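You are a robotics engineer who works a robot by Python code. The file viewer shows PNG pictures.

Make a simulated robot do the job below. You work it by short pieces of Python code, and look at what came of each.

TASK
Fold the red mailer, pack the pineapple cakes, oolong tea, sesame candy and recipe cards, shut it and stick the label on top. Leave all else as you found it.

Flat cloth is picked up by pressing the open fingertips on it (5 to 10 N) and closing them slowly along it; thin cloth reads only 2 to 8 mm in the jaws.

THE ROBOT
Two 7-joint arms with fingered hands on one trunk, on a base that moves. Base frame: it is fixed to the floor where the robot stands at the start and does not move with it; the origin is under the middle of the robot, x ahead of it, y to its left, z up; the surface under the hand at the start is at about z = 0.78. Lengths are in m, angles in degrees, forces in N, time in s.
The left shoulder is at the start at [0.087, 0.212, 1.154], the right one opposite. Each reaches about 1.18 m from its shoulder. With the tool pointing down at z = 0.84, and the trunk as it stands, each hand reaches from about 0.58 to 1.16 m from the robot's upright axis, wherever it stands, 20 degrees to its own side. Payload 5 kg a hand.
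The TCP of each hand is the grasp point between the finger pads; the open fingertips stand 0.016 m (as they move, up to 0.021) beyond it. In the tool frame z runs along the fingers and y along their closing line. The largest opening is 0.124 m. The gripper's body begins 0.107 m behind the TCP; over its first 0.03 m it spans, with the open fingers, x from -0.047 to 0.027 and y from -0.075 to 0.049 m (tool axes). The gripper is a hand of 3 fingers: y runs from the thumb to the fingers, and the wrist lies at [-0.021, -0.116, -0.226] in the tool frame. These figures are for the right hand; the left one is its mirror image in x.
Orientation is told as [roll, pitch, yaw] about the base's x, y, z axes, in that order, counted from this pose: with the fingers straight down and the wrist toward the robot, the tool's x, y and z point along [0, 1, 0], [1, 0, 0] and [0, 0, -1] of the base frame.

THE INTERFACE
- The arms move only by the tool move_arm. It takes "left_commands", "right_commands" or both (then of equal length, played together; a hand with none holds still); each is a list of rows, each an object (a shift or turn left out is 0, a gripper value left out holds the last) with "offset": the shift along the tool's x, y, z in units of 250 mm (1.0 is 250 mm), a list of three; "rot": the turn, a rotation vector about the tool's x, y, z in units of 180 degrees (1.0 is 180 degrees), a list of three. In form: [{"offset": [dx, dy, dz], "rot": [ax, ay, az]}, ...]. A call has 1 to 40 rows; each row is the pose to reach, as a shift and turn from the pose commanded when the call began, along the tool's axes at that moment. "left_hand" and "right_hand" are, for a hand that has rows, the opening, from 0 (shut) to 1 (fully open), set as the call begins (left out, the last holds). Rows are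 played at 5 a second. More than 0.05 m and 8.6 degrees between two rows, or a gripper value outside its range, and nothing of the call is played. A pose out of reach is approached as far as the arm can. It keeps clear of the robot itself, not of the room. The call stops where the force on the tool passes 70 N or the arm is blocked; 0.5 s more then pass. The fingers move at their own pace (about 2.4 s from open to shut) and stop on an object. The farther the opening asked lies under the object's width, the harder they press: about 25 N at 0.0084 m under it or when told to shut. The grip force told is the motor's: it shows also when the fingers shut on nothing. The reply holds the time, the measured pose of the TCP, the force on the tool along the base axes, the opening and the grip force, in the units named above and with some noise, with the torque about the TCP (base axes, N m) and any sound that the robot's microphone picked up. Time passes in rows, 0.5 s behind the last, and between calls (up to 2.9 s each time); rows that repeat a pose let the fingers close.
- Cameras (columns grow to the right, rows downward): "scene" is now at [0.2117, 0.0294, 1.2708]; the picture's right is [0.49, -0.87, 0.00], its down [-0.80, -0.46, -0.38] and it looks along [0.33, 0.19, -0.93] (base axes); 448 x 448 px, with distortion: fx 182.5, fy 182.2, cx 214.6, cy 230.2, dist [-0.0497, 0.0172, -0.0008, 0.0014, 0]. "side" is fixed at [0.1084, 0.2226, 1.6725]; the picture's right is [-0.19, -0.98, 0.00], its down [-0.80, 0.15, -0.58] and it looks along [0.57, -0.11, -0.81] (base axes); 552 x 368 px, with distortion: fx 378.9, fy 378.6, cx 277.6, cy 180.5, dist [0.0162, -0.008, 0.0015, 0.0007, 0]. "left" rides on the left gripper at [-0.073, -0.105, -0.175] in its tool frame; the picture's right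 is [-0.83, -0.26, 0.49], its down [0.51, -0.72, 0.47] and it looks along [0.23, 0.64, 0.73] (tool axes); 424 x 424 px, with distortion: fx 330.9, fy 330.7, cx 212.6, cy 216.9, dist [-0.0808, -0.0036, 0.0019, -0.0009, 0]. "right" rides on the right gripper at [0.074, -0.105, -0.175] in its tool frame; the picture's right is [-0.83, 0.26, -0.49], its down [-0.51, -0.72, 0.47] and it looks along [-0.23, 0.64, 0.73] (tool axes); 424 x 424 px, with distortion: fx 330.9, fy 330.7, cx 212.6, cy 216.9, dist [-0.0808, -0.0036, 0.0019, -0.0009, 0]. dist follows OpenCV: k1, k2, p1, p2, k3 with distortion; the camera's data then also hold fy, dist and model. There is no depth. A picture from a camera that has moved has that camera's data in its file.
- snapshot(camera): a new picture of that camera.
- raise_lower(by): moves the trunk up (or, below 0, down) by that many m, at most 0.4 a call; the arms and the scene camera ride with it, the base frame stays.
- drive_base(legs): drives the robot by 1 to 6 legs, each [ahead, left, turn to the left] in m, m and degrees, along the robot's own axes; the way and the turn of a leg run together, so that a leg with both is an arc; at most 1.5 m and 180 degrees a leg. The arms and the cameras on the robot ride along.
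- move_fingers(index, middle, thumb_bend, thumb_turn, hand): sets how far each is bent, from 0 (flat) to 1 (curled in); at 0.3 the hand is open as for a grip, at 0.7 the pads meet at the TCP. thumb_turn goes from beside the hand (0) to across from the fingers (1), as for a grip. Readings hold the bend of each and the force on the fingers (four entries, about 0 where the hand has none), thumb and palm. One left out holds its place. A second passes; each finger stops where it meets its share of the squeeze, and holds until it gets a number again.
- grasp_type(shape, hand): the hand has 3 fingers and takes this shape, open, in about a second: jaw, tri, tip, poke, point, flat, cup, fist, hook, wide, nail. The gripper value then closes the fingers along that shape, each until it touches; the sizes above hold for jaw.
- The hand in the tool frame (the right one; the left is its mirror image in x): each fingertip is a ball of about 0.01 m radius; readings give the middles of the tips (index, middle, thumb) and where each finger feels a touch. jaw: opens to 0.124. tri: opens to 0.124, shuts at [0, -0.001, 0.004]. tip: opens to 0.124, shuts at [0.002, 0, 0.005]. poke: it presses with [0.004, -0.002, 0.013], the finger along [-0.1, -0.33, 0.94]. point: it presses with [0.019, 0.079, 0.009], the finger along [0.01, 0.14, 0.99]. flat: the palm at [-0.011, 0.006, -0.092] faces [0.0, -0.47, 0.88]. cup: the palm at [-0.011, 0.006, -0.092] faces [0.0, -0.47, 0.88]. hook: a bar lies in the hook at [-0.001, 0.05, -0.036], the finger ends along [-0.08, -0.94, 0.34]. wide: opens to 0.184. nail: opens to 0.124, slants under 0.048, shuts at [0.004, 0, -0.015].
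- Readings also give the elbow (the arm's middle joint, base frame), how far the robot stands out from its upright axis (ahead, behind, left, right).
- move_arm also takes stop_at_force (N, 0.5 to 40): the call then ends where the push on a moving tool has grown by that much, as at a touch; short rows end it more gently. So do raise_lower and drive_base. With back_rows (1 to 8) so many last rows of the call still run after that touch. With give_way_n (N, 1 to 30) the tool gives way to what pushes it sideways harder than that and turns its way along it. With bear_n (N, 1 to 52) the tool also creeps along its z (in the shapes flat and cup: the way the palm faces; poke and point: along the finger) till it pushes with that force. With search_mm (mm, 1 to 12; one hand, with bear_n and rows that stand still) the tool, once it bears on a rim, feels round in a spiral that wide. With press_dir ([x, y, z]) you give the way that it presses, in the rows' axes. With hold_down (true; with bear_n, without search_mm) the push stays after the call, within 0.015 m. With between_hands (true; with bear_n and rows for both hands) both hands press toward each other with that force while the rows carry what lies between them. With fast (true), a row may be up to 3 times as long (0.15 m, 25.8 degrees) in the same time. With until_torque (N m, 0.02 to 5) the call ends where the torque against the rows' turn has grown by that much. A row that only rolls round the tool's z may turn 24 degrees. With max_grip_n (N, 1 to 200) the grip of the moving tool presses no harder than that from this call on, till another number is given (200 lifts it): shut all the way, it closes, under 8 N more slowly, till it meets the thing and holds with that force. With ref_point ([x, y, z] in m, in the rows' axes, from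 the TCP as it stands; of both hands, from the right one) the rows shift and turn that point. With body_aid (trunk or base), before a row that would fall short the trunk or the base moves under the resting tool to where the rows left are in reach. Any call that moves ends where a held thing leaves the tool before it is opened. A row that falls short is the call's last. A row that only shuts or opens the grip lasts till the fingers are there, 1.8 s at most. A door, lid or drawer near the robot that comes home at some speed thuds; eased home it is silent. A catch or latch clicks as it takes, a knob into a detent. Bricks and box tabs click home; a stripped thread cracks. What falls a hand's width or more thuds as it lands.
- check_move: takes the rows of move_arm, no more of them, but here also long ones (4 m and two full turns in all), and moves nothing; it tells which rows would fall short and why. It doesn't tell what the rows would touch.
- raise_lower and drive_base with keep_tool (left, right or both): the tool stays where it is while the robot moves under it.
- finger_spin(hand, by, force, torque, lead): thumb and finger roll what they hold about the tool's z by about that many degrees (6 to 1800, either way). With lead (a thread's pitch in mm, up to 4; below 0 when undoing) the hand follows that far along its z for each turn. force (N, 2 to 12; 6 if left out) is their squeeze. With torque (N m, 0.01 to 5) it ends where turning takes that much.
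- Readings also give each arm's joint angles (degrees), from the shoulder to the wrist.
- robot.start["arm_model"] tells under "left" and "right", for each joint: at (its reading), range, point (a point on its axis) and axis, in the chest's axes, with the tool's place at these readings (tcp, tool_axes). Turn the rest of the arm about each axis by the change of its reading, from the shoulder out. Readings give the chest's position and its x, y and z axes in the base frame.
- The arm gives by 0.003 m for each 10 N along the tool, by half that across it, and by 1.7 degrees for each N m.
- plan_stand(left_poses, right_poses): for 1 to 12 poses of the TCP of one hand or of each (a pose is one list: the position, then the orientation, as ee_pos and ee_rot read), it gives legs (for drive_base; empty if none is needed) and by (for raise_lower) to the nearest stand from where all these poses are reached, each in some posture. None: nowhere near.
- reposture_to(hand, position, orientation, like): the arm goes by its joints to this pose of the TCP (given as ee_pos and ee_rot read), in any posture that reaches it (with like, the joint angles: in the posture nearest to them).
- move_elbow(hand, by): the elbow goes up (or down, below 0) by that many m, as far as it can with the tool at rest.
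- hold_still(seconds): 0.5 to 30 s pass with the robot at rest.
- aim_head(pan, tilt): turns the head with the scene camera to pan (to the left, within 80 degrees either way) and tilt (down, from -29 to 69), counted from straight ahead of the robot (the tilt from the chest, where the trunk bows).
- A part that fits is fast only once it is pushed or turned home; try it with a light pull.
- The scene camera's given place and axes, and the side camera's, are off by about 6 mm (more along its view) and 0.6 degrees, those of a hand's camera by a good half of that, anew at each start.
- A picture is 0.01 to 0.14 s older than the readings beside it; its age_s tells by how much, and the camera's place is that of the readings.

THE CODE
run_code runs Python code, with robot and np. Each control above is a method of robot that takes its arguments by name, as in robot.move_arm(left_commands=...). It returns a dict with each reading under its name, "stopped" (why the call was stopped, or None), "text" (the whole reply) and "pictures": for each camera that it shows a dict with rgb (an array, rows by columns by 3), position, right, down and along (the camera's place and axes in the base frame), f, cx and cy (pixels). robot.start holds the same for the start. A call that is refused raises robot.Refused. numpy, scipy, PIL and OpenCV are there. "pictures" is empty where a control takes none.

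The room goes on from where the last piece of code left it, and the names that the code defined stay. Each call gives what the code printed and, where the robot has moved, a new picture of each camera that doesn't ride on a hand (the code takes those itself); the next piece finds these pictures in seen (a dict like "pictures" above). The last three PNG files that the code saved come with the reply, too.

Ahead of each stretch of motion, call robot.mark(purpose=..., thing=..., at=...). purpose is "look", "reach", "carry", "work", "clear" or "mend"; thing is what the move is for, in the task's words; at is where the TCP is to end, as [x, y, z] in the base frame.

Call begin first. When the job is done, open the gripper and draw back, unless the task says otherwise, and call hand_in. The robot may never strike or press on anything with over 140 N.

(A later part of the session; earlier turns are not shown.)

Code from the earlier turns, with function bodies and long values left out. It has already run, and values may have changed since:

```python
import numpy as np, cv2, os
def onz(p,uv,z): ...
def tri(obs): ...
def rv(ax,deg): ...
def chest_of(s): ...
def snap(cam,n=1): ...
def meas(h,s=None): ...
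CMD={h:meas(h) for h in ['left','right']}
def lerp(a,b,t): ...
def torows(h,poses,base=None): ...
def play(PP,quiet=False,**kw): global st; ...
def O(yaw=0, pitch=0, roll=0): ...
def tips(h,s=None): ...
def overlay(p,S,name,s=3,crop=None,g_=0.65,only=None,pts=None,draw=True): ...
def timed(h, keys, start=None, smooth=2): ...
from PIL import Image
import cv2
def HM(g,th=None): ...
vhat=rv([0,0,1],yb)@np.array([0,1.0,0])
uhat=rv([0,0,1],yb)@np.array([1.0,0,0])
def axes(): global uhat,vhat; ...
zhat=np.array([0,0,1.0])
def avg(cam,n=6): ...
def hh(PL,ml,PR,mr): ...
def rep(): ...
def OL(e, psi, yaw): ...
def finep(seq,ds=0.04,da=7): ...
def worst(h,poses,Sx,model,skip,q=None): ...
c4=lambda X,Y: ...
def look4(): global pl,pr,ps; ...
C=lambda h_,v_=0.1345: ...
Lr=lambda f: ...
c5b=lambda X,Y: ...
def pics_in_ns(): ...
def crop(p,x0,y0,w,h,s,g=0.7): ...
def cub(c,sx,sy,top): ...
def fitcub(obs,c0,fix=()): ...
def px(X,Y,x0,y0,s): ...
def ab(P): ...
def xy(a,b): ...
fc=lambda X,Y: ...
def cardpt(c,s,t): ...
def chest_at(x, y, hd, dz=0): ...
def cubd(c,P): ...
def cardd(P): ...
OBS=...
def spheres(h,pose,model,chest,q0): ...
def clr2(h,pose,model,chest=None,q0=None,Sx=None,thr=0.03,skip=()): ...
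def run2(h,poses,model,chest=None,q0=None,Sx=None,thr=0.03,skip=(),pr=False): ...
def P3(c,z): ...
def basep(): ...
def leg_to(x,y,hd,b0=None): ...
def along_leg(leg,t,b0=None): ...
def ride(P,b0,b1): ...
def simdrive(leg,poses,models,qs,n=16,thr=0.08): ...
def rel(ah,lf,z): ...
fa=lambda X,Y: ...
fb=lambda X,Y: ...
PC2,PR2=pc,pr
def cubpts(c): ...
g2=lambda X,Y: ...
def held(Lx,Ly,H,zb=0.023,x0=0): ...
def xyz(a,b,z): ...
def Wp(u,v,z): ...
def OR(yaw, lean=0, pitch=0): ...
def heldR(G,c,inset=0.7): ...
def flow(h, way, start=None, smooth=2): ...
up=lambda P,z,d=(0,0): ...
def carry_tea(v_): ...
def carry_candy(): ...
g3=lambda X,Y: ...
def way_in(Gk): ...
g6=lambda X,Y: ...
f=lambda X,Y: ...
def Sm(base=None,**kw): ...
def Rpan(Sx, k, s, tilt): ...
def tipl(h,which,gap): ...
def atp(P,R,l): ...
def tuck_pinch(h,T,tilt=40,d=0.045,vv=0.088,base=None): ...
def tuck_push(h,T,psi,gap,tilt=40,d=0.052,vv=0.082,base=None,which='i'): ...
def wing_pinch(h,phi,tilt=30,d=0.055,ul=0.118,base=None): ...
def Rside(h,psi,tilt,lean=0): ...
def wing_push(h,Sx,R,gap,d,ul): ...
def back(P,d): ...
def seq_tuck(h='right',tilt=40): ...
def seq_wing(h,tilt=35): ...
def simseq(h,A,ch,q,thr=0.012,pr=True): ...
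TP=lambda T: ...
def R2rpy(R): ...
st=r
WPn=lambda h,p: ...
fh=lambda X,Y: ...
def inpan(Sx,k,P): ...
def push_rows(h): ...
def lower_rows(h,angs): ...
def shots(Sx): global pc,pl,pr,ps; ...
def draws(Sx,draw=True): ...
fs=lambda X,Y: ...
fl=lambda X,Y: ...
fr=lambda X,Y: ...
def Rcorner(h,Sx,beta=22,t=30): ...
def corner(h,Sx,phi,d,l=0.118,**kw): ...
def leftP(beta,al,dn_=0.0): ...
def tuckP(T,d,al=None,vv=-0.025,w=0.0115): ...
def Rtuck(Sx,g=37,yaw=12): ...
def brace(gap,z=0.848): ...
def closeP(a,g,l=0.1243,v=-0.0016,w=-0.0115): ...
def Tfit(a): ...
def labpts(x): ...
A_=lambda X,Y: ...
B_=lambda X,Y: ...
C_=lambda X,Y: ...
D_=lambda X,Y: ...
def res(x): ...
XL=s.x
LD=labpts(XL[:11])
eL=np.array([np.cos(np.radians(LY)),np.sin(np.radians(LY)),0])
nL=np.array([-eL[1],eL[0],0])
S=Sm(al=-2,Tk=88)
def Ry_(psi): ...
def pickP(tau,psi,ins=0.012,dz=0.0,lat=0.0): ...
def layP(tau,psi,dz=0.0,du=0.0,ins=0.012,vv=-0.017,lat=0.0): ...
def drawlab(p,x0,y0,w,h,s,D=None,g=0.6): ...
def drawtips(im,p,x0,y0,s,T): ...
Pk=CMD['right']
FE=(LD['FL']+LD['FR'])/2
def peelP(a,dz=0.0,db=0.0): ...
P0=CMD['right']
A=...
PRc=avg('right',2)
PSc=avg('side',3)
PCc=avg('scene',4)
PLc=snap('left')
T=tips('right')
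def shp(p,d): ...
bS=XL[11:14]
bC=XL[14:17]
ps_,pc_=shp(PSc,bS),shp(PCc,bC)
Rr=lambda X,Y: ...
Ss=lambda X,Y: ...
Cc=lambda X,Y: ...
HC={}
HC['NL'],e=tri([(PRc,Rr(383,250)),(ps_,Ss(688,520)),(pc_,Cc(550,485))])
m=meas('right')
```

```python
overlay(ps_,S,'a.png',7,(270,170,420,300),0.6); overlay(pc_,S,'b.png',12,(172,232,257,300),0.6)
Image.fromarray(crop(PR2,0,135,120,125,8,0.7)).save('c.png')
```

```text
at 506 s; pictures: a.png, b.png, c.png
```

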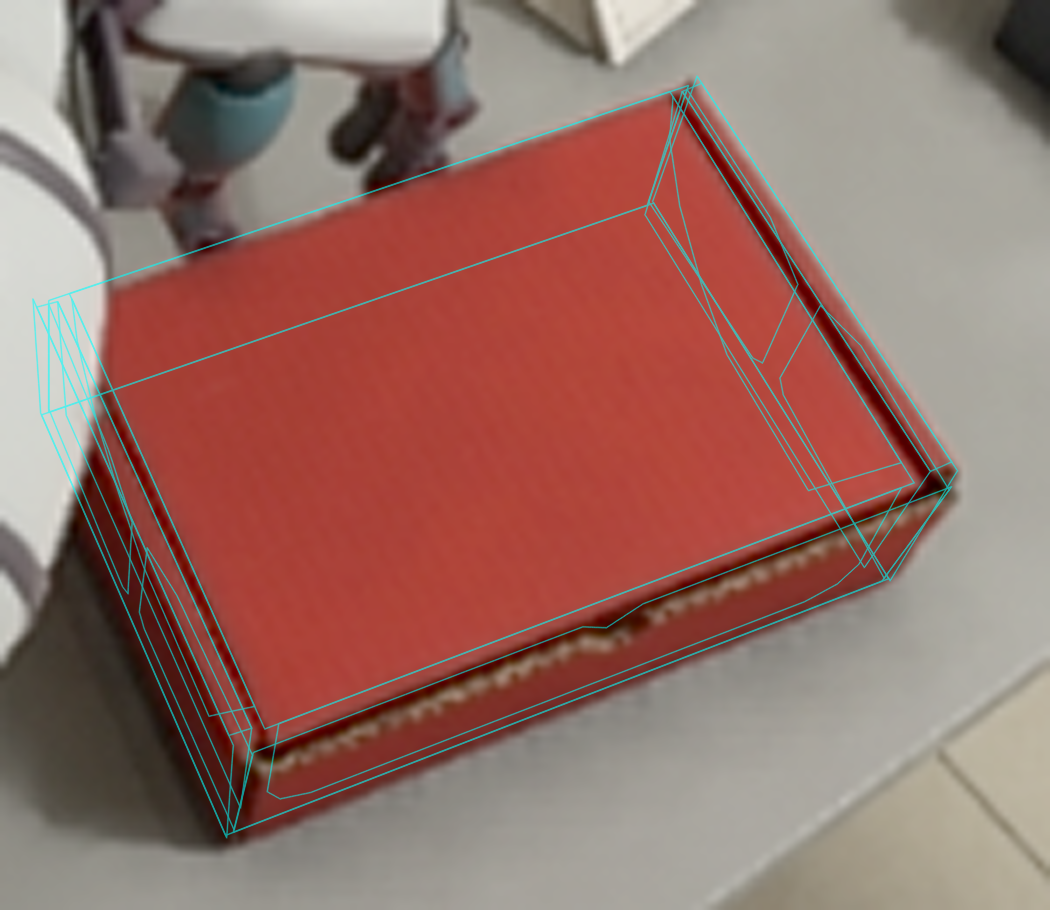

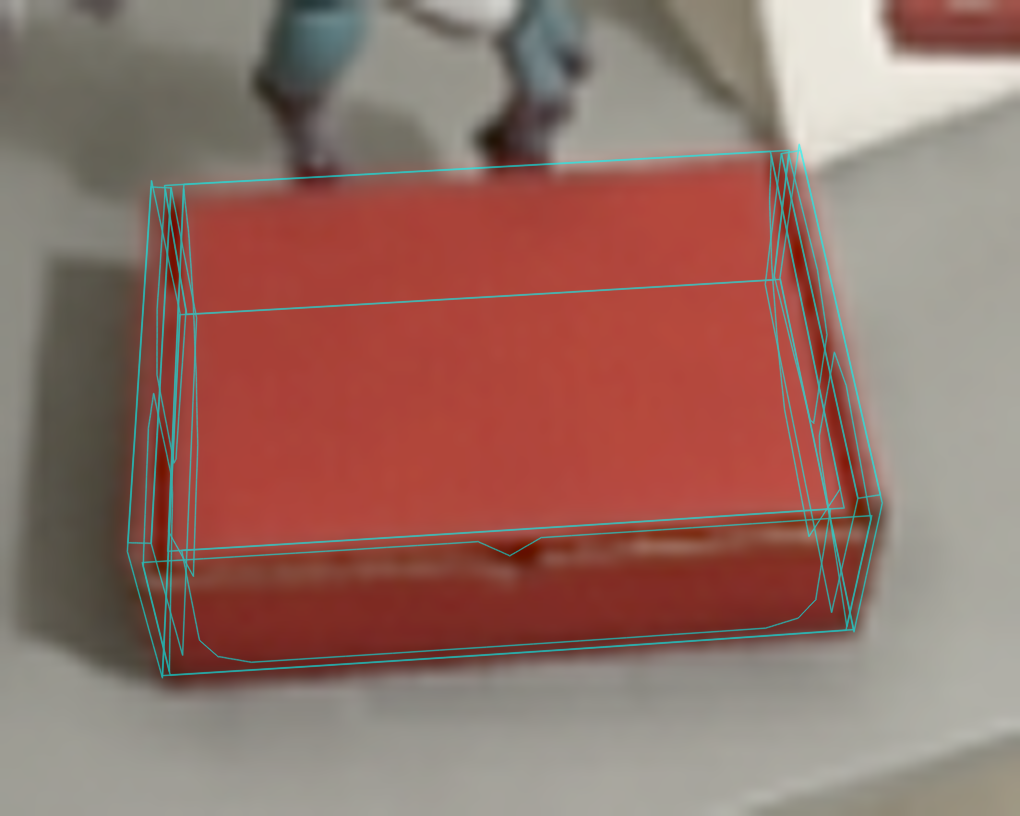

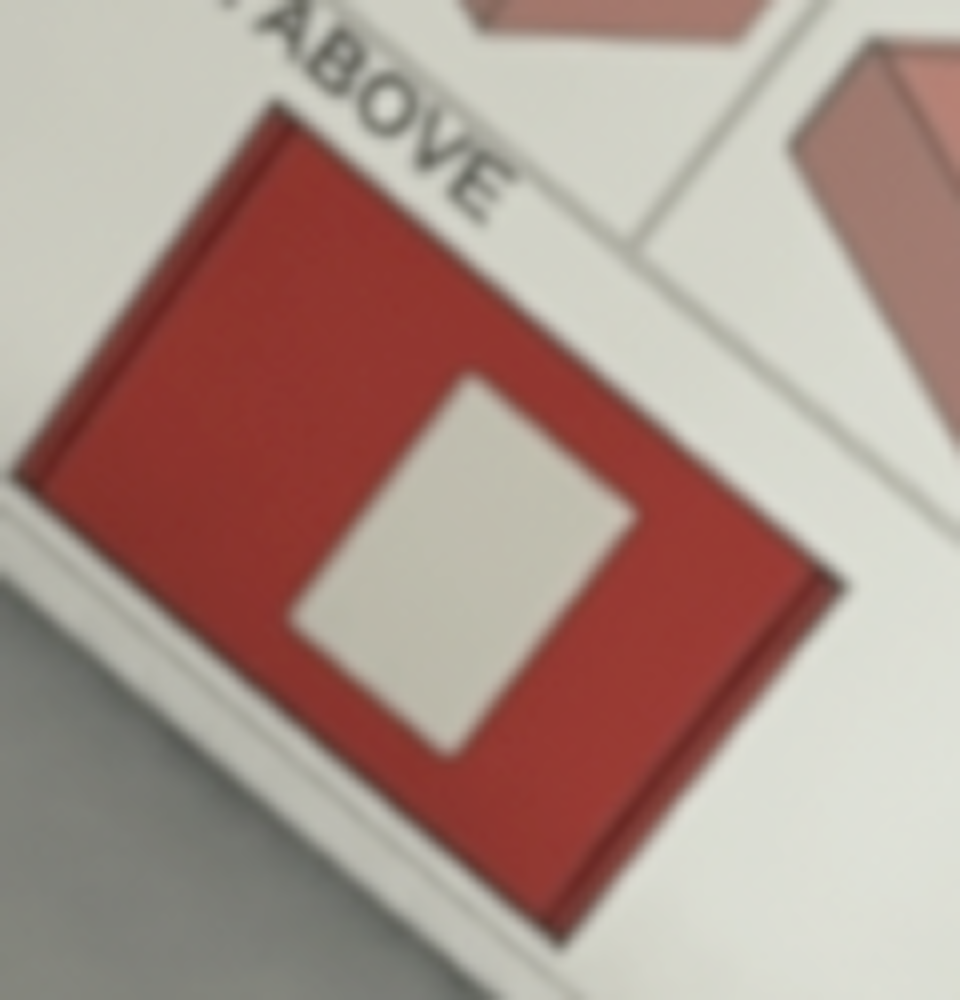

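```python
H_=cv2.getPerspectiveTransform(np.float32([(275,98),(850,588),(560,948),(10,475)]),np.float32([(0.0878,0.1315),(0.0878,-0.1315),(-0.0878,-0.1315),(-0.0878,0.1315)]))
lc=cv2.perspectiveTransform(np.float32([[(470,370),(640,514),(452,762),(286,620)]]),H_)[0]; print(lc.round(4),lc.mean(0))
axes(); S['x']-=0.003*uhat[0]; S['y']-=0.003*uhat[1]; S['F']=85; axes()
print(Wp(0,0,0),S['x'],S['y'])
UF=float(lc.mean(0)[0])+0.058; VL=float(lc.mean(0)[1])
def zlid(u): return 0.8667-(0.0866-u)*0.0405
m=CMD['right']; fe=(HC['FL']+HC['FR'])/2; c_=fe-m[0]; f_=HC['FL']-HC['FR']
Rro=rv(c_/np.linalg.norm(c_),10); f2=Rro@f_; yawf=np.degrees(np.arctan2(f2[1],f2[0]))-90; yawc=np.degrees(np.arctan2(c_[1],c_[0])); print(f2.round(4),yawf,yawc)
dy=S['yaw']-(yawf+yawc)/2; Rz=rv([0,0,1],dy); RH=Rz@Rro@m[1]; cH=Rz@c_
HOV=(Wp(UF,VL,zlid(UF)+0.016)-cH,RH); print(HOV[0].round(4),R2rpy(RH),cH.round(4))
mid=(np.array([0.50,-0.22,0.965]),lerp(m,HOV,0.5)[1])
AR=timed('right',[(3,(m[0]+np.array([-0.012,0.025,0.018]),lerp(m,HOV,0.1)[1])),(10,mid),(17,up(HOV,0.014)),(21,HOV)])
ch=chest_of(st)
Q=simseq('right',[(P,S,0.0) for P in AR],ch,np.array(st['right_joint angles']),0.04)
# far edge clearance
for P in AR[::2]:
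    fl_=P[0]+P[1]@m[1].T@(HC['FL']-m[0]); print(fl_.round(3),round(float(cubd(OBS['disp'],fl_[None])[0]),3),round(float(cardd(fl_[None])[0]),3),end=' | ')
GP=0.035
Rpl=O(S['yaw']-81,0)
def pressL(u,v,h=0.0,R=None,gap=None):
    R=Rpl if R is None else R; gap=GP if gap is None else gap
    return atp(Wp(u,v,zlid(u)+0.0135+h),R,(tipl('left','i',gap)+tipl('left','t',gap))/2)
mL=CMD['left']; HL=pressL(UF+0.005,VL,0.035)
AL=timed('left',[(5,mL),(10,(mL[0]+uhat*0.006+zhat*0.05,lerp(mL,HL,0.3)[1])),(21,HL)])
print(); Q=simseq('left',[(P,S,GP) for P in AL],ch,np.array(st['left_joint angles']),0.04)
print(robot.check_move(right_commands=torows('right',AR),left_commands=torows('left',AL))['text'])
```

```text
[[ 0.0581  0.0198]
 [ 0.0584 -0.0583]
 [-0.06   -0.0595]
 [-0.0601  0.0191]] [-0.00090357 -0.01971584]
[ 0.51226336 -0.00552997  0.        ] 0.509310060330925 -0.006057252863592906
[-0.0353  0.0676 -0.0039] 27.607445552579094 29.650037919693716
[ 0.4801 -0.033   0.9381] [ 47.54252916 -73.04171905 -25.7011255 ] [ 0.0918  0.0181 -0.0566]
right q0 [ 21  49 -23  81  16  49  41] qe [  5  -1 -15 103  11  21  -3] maxstep [2 5 1 3 1 3 3] j6 [49, 41, 32, 25, 20, 19, 20] j7max 41.0 {}
[ 0.634 -0.313  0.878] 0.028 0.176 | [ 0.626 -0.292  0.889] 0.04 0.178 | [ 0.613 -0.255  0.895] 0.066 0.175 | [ 0.598 -0.214  0.899] 0.105 0.17 | [ 0.583 -0.172  0.902] 0.147 0.165 | [ 0.574 -0.126  0.903] 0.189 0.164 | [ 0.571 -0.077  0.9  ] 0.233 0.169 | [ 0.569 -0.027  0.897] 0.278 0.186 | [0.566 0.013 0.893] 0.316 0.208 | [0.566 0.023 0.887] 0.324 0.212 | [0.566 0.023 0.88 ] 0.323 0.211 | 
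left q0 [ 64  20 -47  67  75 -73 -53] qe [ 64  22 -48  80  71 -74 -39] maxstep [0 0 0 1 0 0 1] j6 [-73, -73, -73, -75, -74, -74, -74] j7max 53.0 {'B': ('th0_3', 0.001, 0), 'Ld': ('th0_3', 0.001, 0)}
every row is in reach
left fingertips at the last pose, as now bent (base frame): [[0.586, -0.046, 0.914], [0.608, -0.038, 0.913], [0.571, 0.02, 0.914]]
right fingertips at the last pose, as now bent (base frame): [[0.485, -0.025, 0.946], [0.493, -0.046, 0.942], [0.481, -0.031, 0.929]]
at 506 s; pictures: scene, side
```

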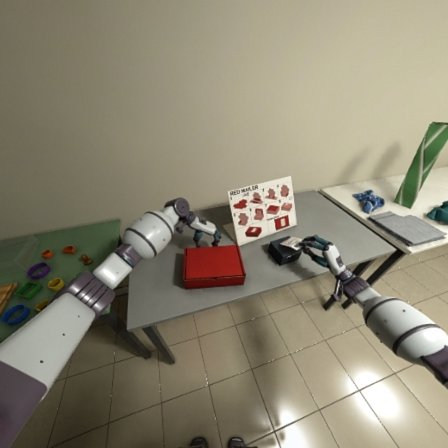

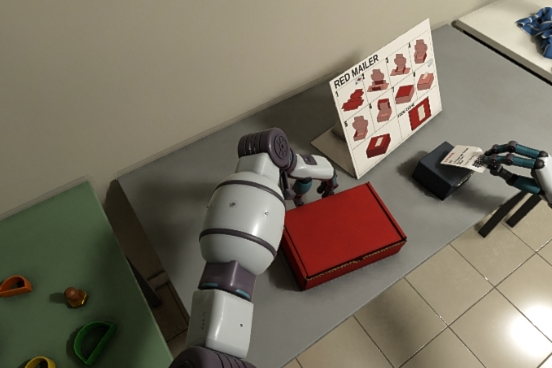

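```python
def Wp(u,v,z): return np.array([S['x'],S['y'],0.0])+uhat*u+vhat*v+zhat*z
print(uhat,vhat,Wp(0,0,0))
HOV=(Wp(UF,VL,zlid(UF)+0.016)-cH,RH)
mid=(np.array([0.50,-0.22,0.968]),lerp(m,HOV,0.5)[1])
AR=timed('right',[(3,(m[0]+np.array([-0.012,0.025,0.018]),lerp(m,HOV,0.1)[1])),(10,mid),(17,up(HOV,0.016)),(21,HOV)])
HL=pressL(UF+0.018,VL,0.035)
AL=timed('left',[(6,mL),(8,(mL[0]+uhat*0.007+zhat*0.012,mL[1])),(13,(mL[0]+uhat*0.006+zhat*0.056-vhat*0.01,lerp(mL,HL,0.3)[1])),(21,HL)])
robot.mark(purpose='carry',thing='label',at=[float(x) for x in HOV[0]])
r=play({'right':AR,'left':AL},left_hand=GP/0.124)
def labshots(n=3):
    global PRc,PSc,PCc,PLc,ps_,pc_
    PRc=avg('right',2); PSc=avg('side',n); PCc=avg('scene',n); PLc=avg('left',2); ps_,pc_=shp(PSc,bS),shp(PCc,bC)
def labdraw(draw=True):
    TG={'FL':Wp(UF,VL+0.0395,zlid(UF)),'FR':Wp(UF,VL-0.0395,zlid(UF)),'NR':Wp(UF-0.117,VL-0.0395,zlid(UF-0.117)),'NL':Wp(UF-0.117,VL+0.0395,zlid(UF-0.117))}
    f=(lambda p,*a:drawlab(p,*a,D=TG)) if draw else (lambda p,*a:crop(p,*a,g=0.6))
    Image.fromarray(f(ps_,280,165,140,130,8)).save('a.png'); Image.fromarray(f(pc_,178,228,80,70,13)).save('b.png')
    Image.fromarray(np.hstack([f(PLc,0,0,424,424,2),f(PRc,0,0,424,424,2)])).save('c.png')
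labshots(); labdraw()
```

```text
[0.98443283 0.1757612  0.        ] [-0.1757612   0.98443283  0.        ] [ 0.50931006 -0.00605725  0.        ]
t 511.9 stopped: None
right pos [0.4778, -0.0336, 0.9374] rot [46.7, -72.5, -24.9] F [-0.3, 0.3, 0.9] T [-0.02, -0.03, 0.03] gap 0.0 gf 6.8 ff [3.4, 1.7, 0.0, 0.0, 4.7, 0.1] 
   q [13.7, 18.4, -35.7, 103.8, 64.5, 36.0, -43.3] elbow [-0.0745, -0.429, 0.8867]
left pos [0.5924, -0.0107, 0.9188] rot [-0.6, -0.2, -70.7] F [-1.0, -1.8, -0.9] T [0.02, -0.01, -0.01] gap 0.0333 gf 0.0 ff [0.1, 0.0, 0.0, 0.0, 0.1, 0.0] 
   q [64.3, 21.0, -47.0, 77.6, 71.4, -74.0, -40.3] elbow [0.1888, 0.3078, 1.0715]
  >> left joints allow a turn about the tool's z of: [130.0, -130.0]
  >> right joints allow a turn about the tool's z of: [50.0, -280.0]
at 512 s; pictures: scene, side, a.png, b.png, c.png
```

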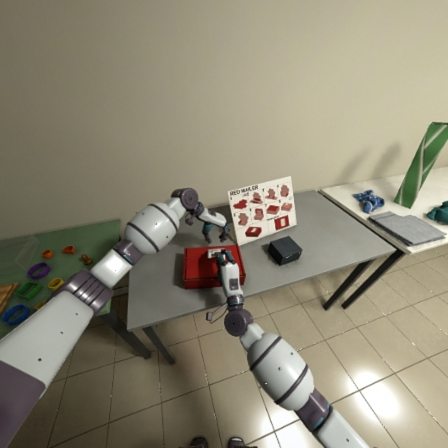

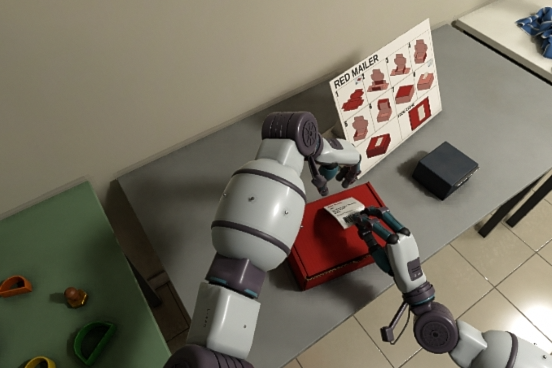

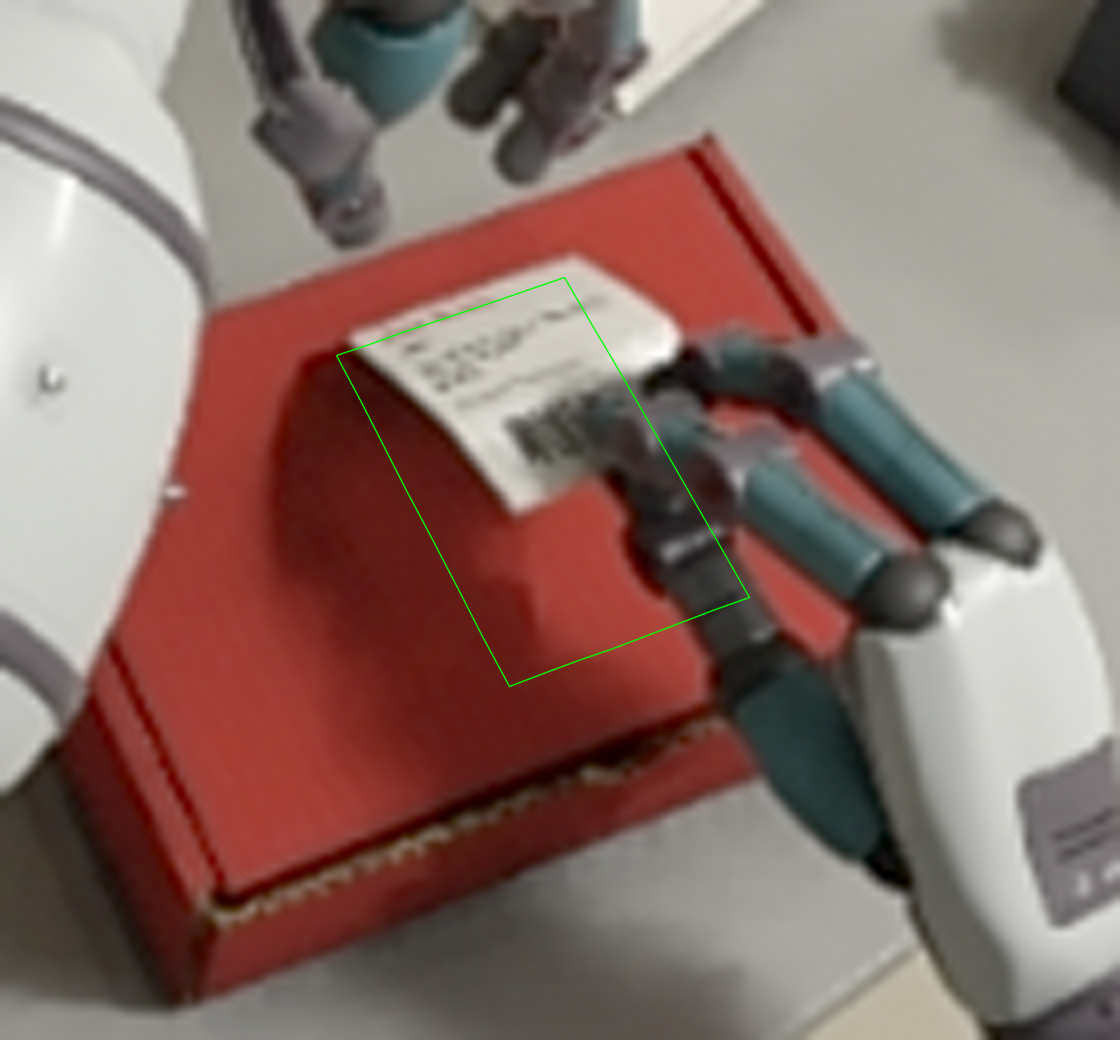

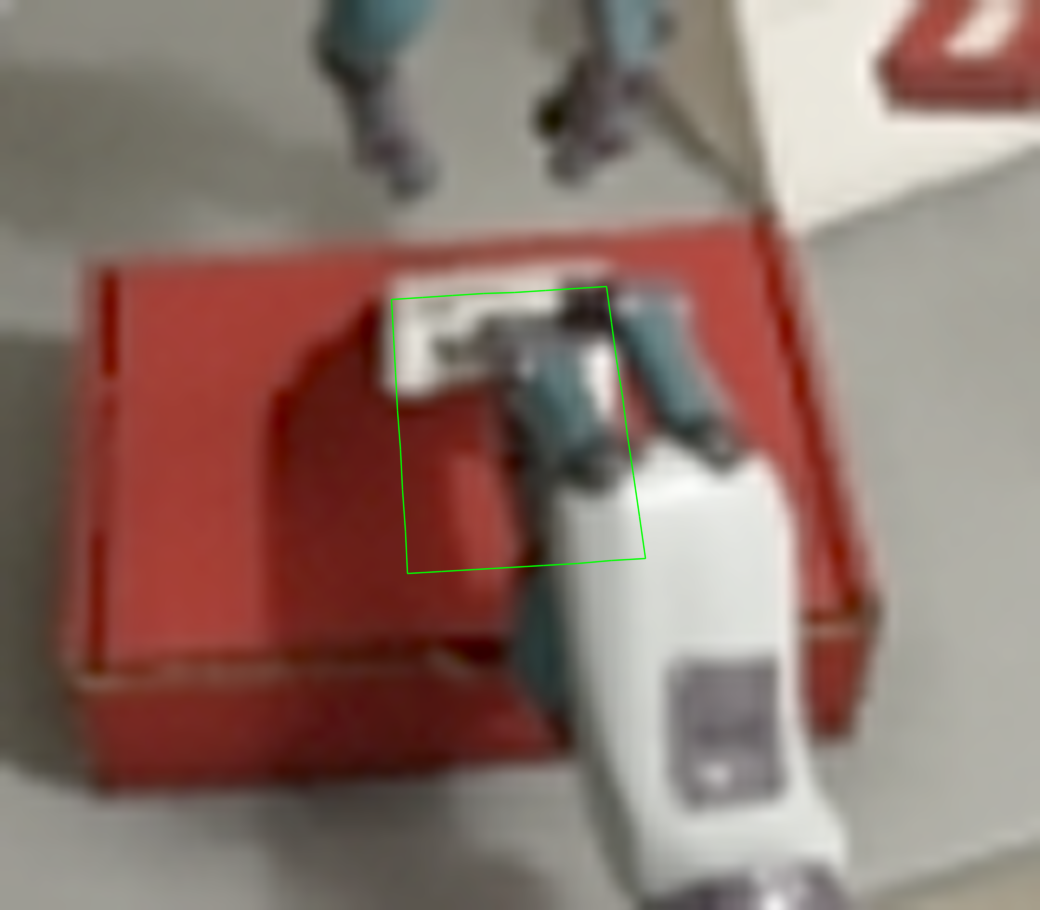

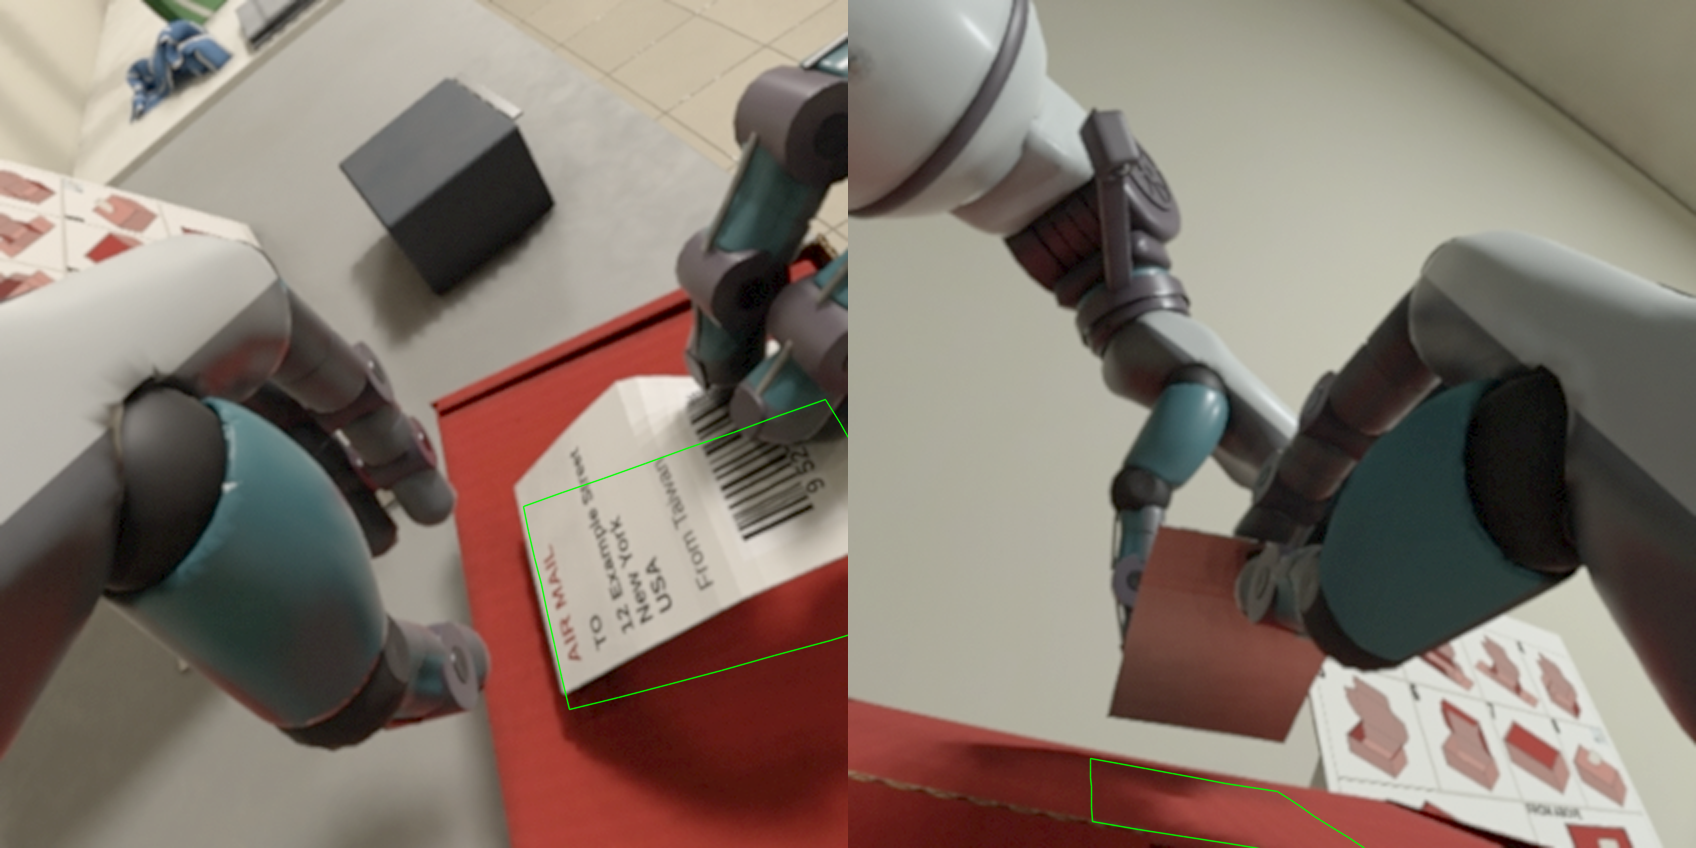

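```python
def loc(P): d=P-Wp(0,0,0); return np.array([d@uhat,d@vhat,P[2]])
h2=lambda X,Y:np.array(px(X,Y,0,0,2)); Ss=lambda X,Y:px(X,Y,280,165,8)
for k,o in {'FL':[(PLc,h2(563,693)),(PRc,h2(261,715)-[1.2,-1.5]),(ps_,Ss(348,337))],'FR':[(PLc,h2(515,487)),(PRc,h2(436,743)-[1.2,-1.5]),(ps_,Ss(577,255))],'NL':[(PRc,h2(312,526)-[1.2,-1.5]),(ps_,Ss(514,515))]}.items():
    HC[k],e=tri(o); print(k,loc(HC[k]).round(4),e)
print(UF,VL,zlid(UF),loc(meas('right')[0]).round(4),loc(CMD['right'][0]).round(4))
print(loc(onz(PLc,h2(440,415),0.8667)[0]),loc(onz(PLc,h2(512,847),0.8667)[0]))
```

```text
FL [0.0535 0.0183 0.8815] [array([-0.1,  0.4]), array([-1. ,  0.1]), array([ 0.4, -0.1])]
FR [ 0.0533 -0.0575  0.884 ] [array([-0.2,  0. ]), array([ 0.8, -0.1]), array([-0.2,  0.1])]
NL [-0.0439  0.0212  0.9379] [array([-1.1,  0.1]), array([ 0.3, -0.1])]
0.05709642990678549 -0.019715838134288788 0.8655051054112248 [-0.0359 -0.0216  0.9374] [-0.0365 -0.0214  0.9381]
[ 0.08565967 -0.11924062  0.8667    ] [0.08488746 0.05660586 0.8667    ]
at 512 s; pictures: none, as the robot has not moved
```

```python
R1=CMD['right'][1]
def RP(u,z,dp=0.0): return (Wp(u,-0.0214,z),rv(vhat,dp)@R1)
AR=timed('right',[(2,RP(-0.033,0.930)),(4,RP(-0.031,0.922)),(6,RP(-0.0365,0.9125)),(8,RP(-0.0415,0.9035,1)),(11,RP(-0.0448,0.896,2))],smooth=1)
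HL2=pressL(0.047,VL,0.018)
AL=timed('left',[(4,CMD['left']),(8,pressL(0.055,VL,0.03)),(11,HL2)])
ch=chest_of(st)
Q=simseq('right',[(P,S,0.0) for P in AR],ch,np.array(st['right_joint angles']),0.04)
print(hh(AL[-1],HM(GP),AR[-1],HM(0)))
print(robot.check_move(right_commands=torows('right',AR+[back(AR[-1],0.05)]))['text'])
```

```text
right q0 [ 14  19 -36 103  64  37 -42] qe [ 13  19 -38 100  63  39 -40] maxstep [0 0 0 1 0 1 1] j6 [37, 38, 40, 39] j7max 42.0 {'F': ('th1_3', 0.009, 10), 'Ld': ('th0_0', 0.013, 10), 'Tk': ('th1_2', 0.015, 10)}
(0.062, 'idx0_0', 'mid0_0')
every row is in reach
right fingertips at the last pose, as now bent (base frame): [[0.429, -0.046, 0.916], [0.437, -0.067, 0.911], [0.425, -0.052, 0.899]]
at 512 s; pictures: scene, side
```

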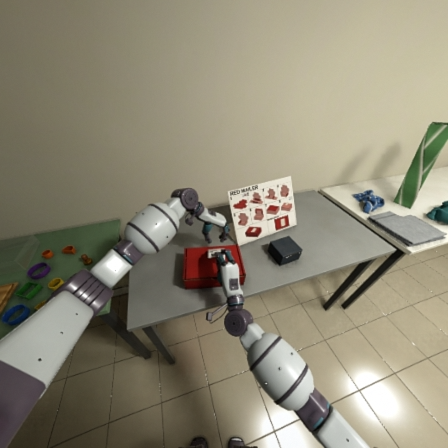

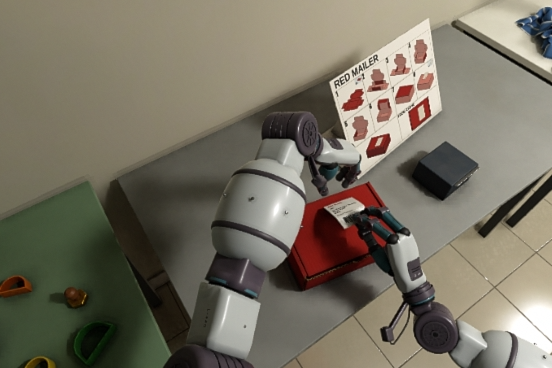

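```python
AR=timed('right',[(2,RP(-0.033,0.930)),(4,RP(-0.031,0.922)),(6,RP(-0.0365,0.9125,1)),(8,RP(-0.0412,0.904,2.5)),(11,RP(-0.0445,0.897,4))],smooth=1)
robot.mark(purpose='carry',thing='label',at=[float(x) for x in AR[-1][0]])
r=play({'right':AR,'left':AL},stop_at_force=5)
labshots(); labdraw()
```

```text
t 514.7 stopped: None
right pos [0.4703, -0.036, 0.8964] rot [40.4, -69.3, -19.0] F [-1.4, 0.1, 0.3] T [0.02, -0.03, 0.02] gap 0.0 gf 6.9 ff [3.4, 1.7, 0.0, 0.1, 4.8, 0.0] 
   q [12.6, 18.4, -36.1, 101.9, 65.8, 35.9, -43.4] elbow [-0.0838, -0.4286, 0.884]
left pos [0.5639, -0.0154, 0.9013] rot [-0.6, -0.2, -70.7] F [-0.2, 0.2, 0.0] T [0.03, 0.04, 0.02] gap 0.0333 gf 0.1 ff [0.0, 0.0, 0.0, 0.1, 0.0, 0.0] 
   q [61.3, 22.7, -47.3, 82.5, 70.1, -73.0, -38.2] elbow [0.1693, 0.3179, 1.0553]
  >> left joints allow a turn about the tool's z of: [140.0, -160.0]
  >> right joints allow a turn about the tool's z of: [40.0, -290.0]
at 515 s; pictures: scene, side, a.png, b.png, c.png
```

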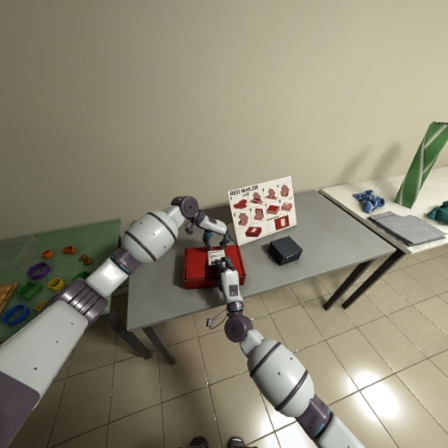

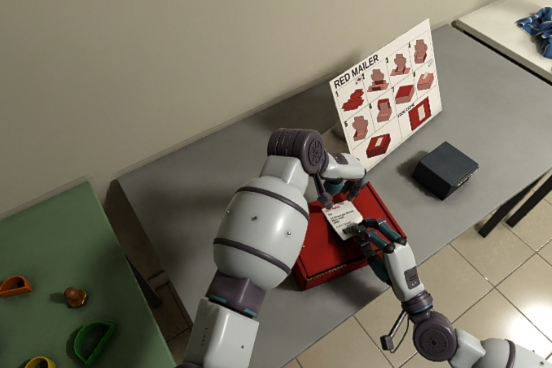

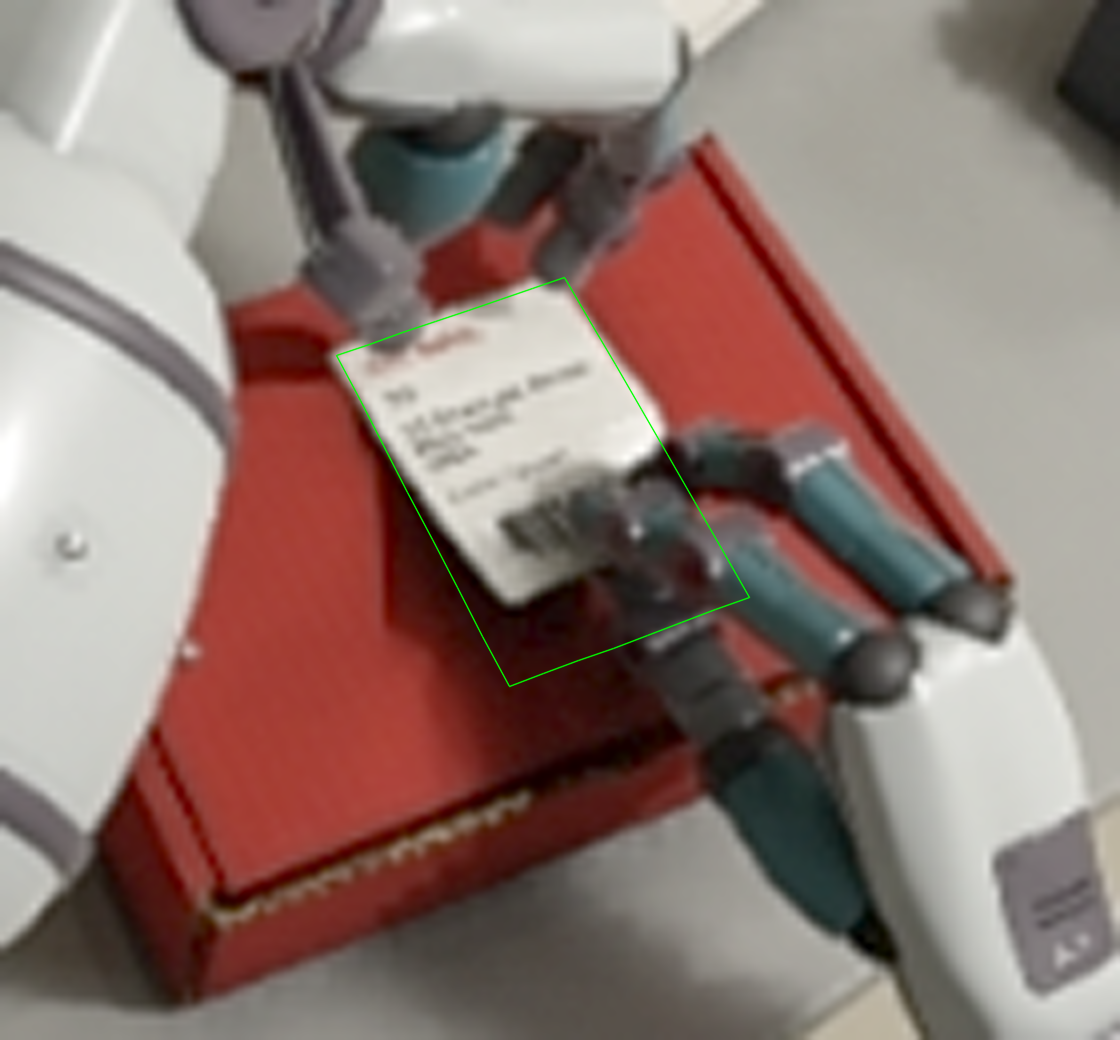

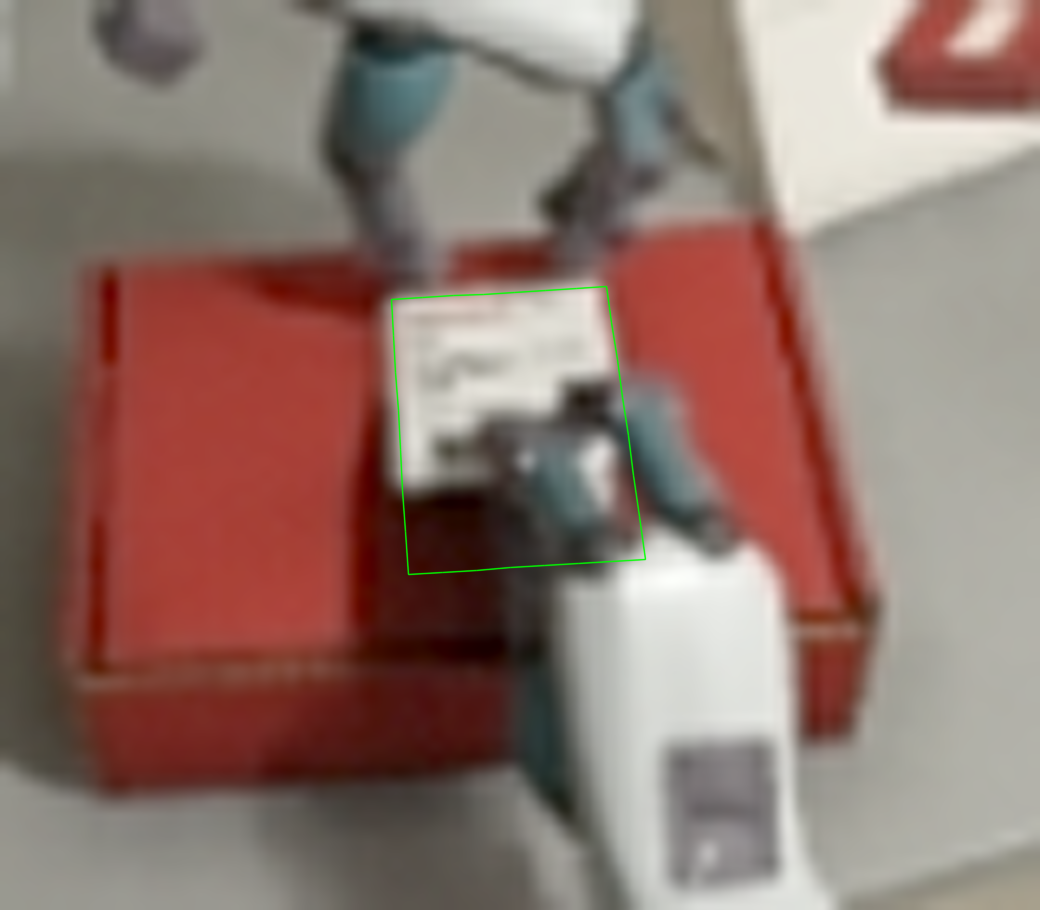

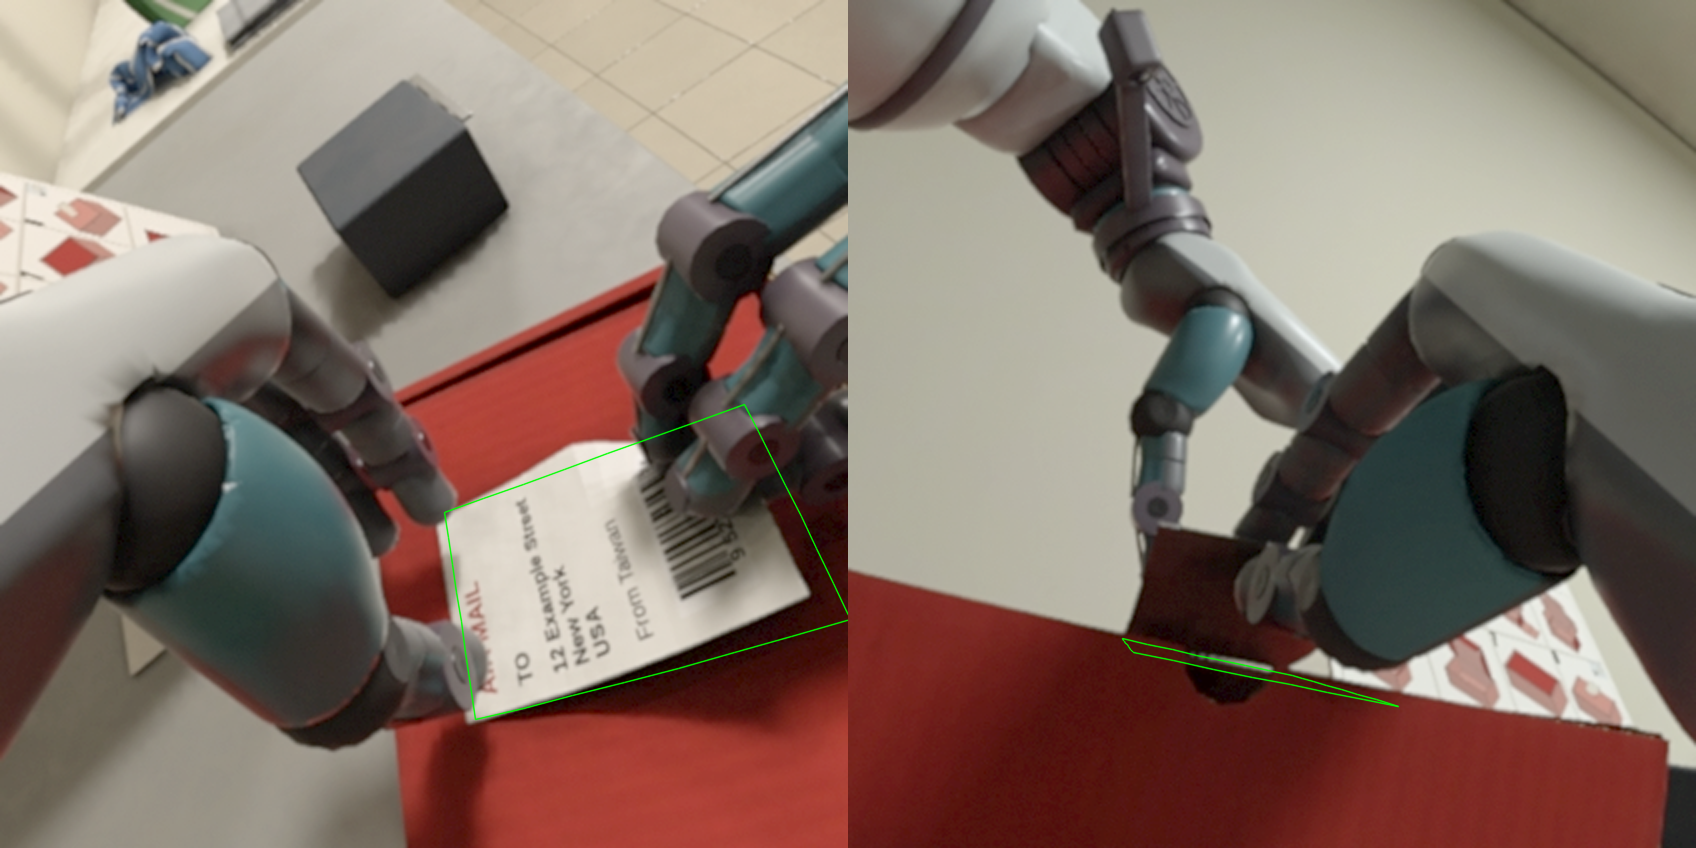

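```python
Pp=pressL(0.047,VL+0.001,0.0)
robot.mark(purpose='work',thing='label',at=[float(x) for x in Pp[0]])
r=play({'left':[up(Pp,0.012),up(Pp,0.006),up(Pp,0.002),up(Pp,0.001),up(Pp,0.001),up(Pp,0.001),up(Pp,0.001)]},bear_n=7,hold_down=True)
print(st['left_finger forces'],[loc(t).round(4) for t in tips('left')],st.get('left_touch'))
labshots(); labdraw(False)
```

```text
t 516.6 stopped: None
left pos [0.5652, -0.0149, 0.8824] rot [-0.4, -0.1, -70.6] F [0.1, 1.1, 4.8] T [-0.07, 0.03, 0.0] gap 0.0341 gf 0.0 ff [3.9, 0.0, 0.1, 0.0, 1.3, 0.0] 
   q [60.4, 22.4, -47.5, 81.4, 69.5, -71.8, -39.5] elbow [0.1642, 0.3148, 1.0485]
  >> left joints allow a turn about the tool's z of: [140.0, -140.0]
[3.9, 0.0, 0.1, 0.0, 1.3, 0.0] [array([ 0.0501, -0.0467,  0.8771]), array([ 0.0742, -0.0429,  0.8772]), array([0.049 , 0.0089, 0.8787])] [[-0.0133, 0.0279, 0.0162], None, [-0.0049, -0.0331, 0.0174]]
at 517 s; pictures: scene, side, a.png, b.png, c.png
```

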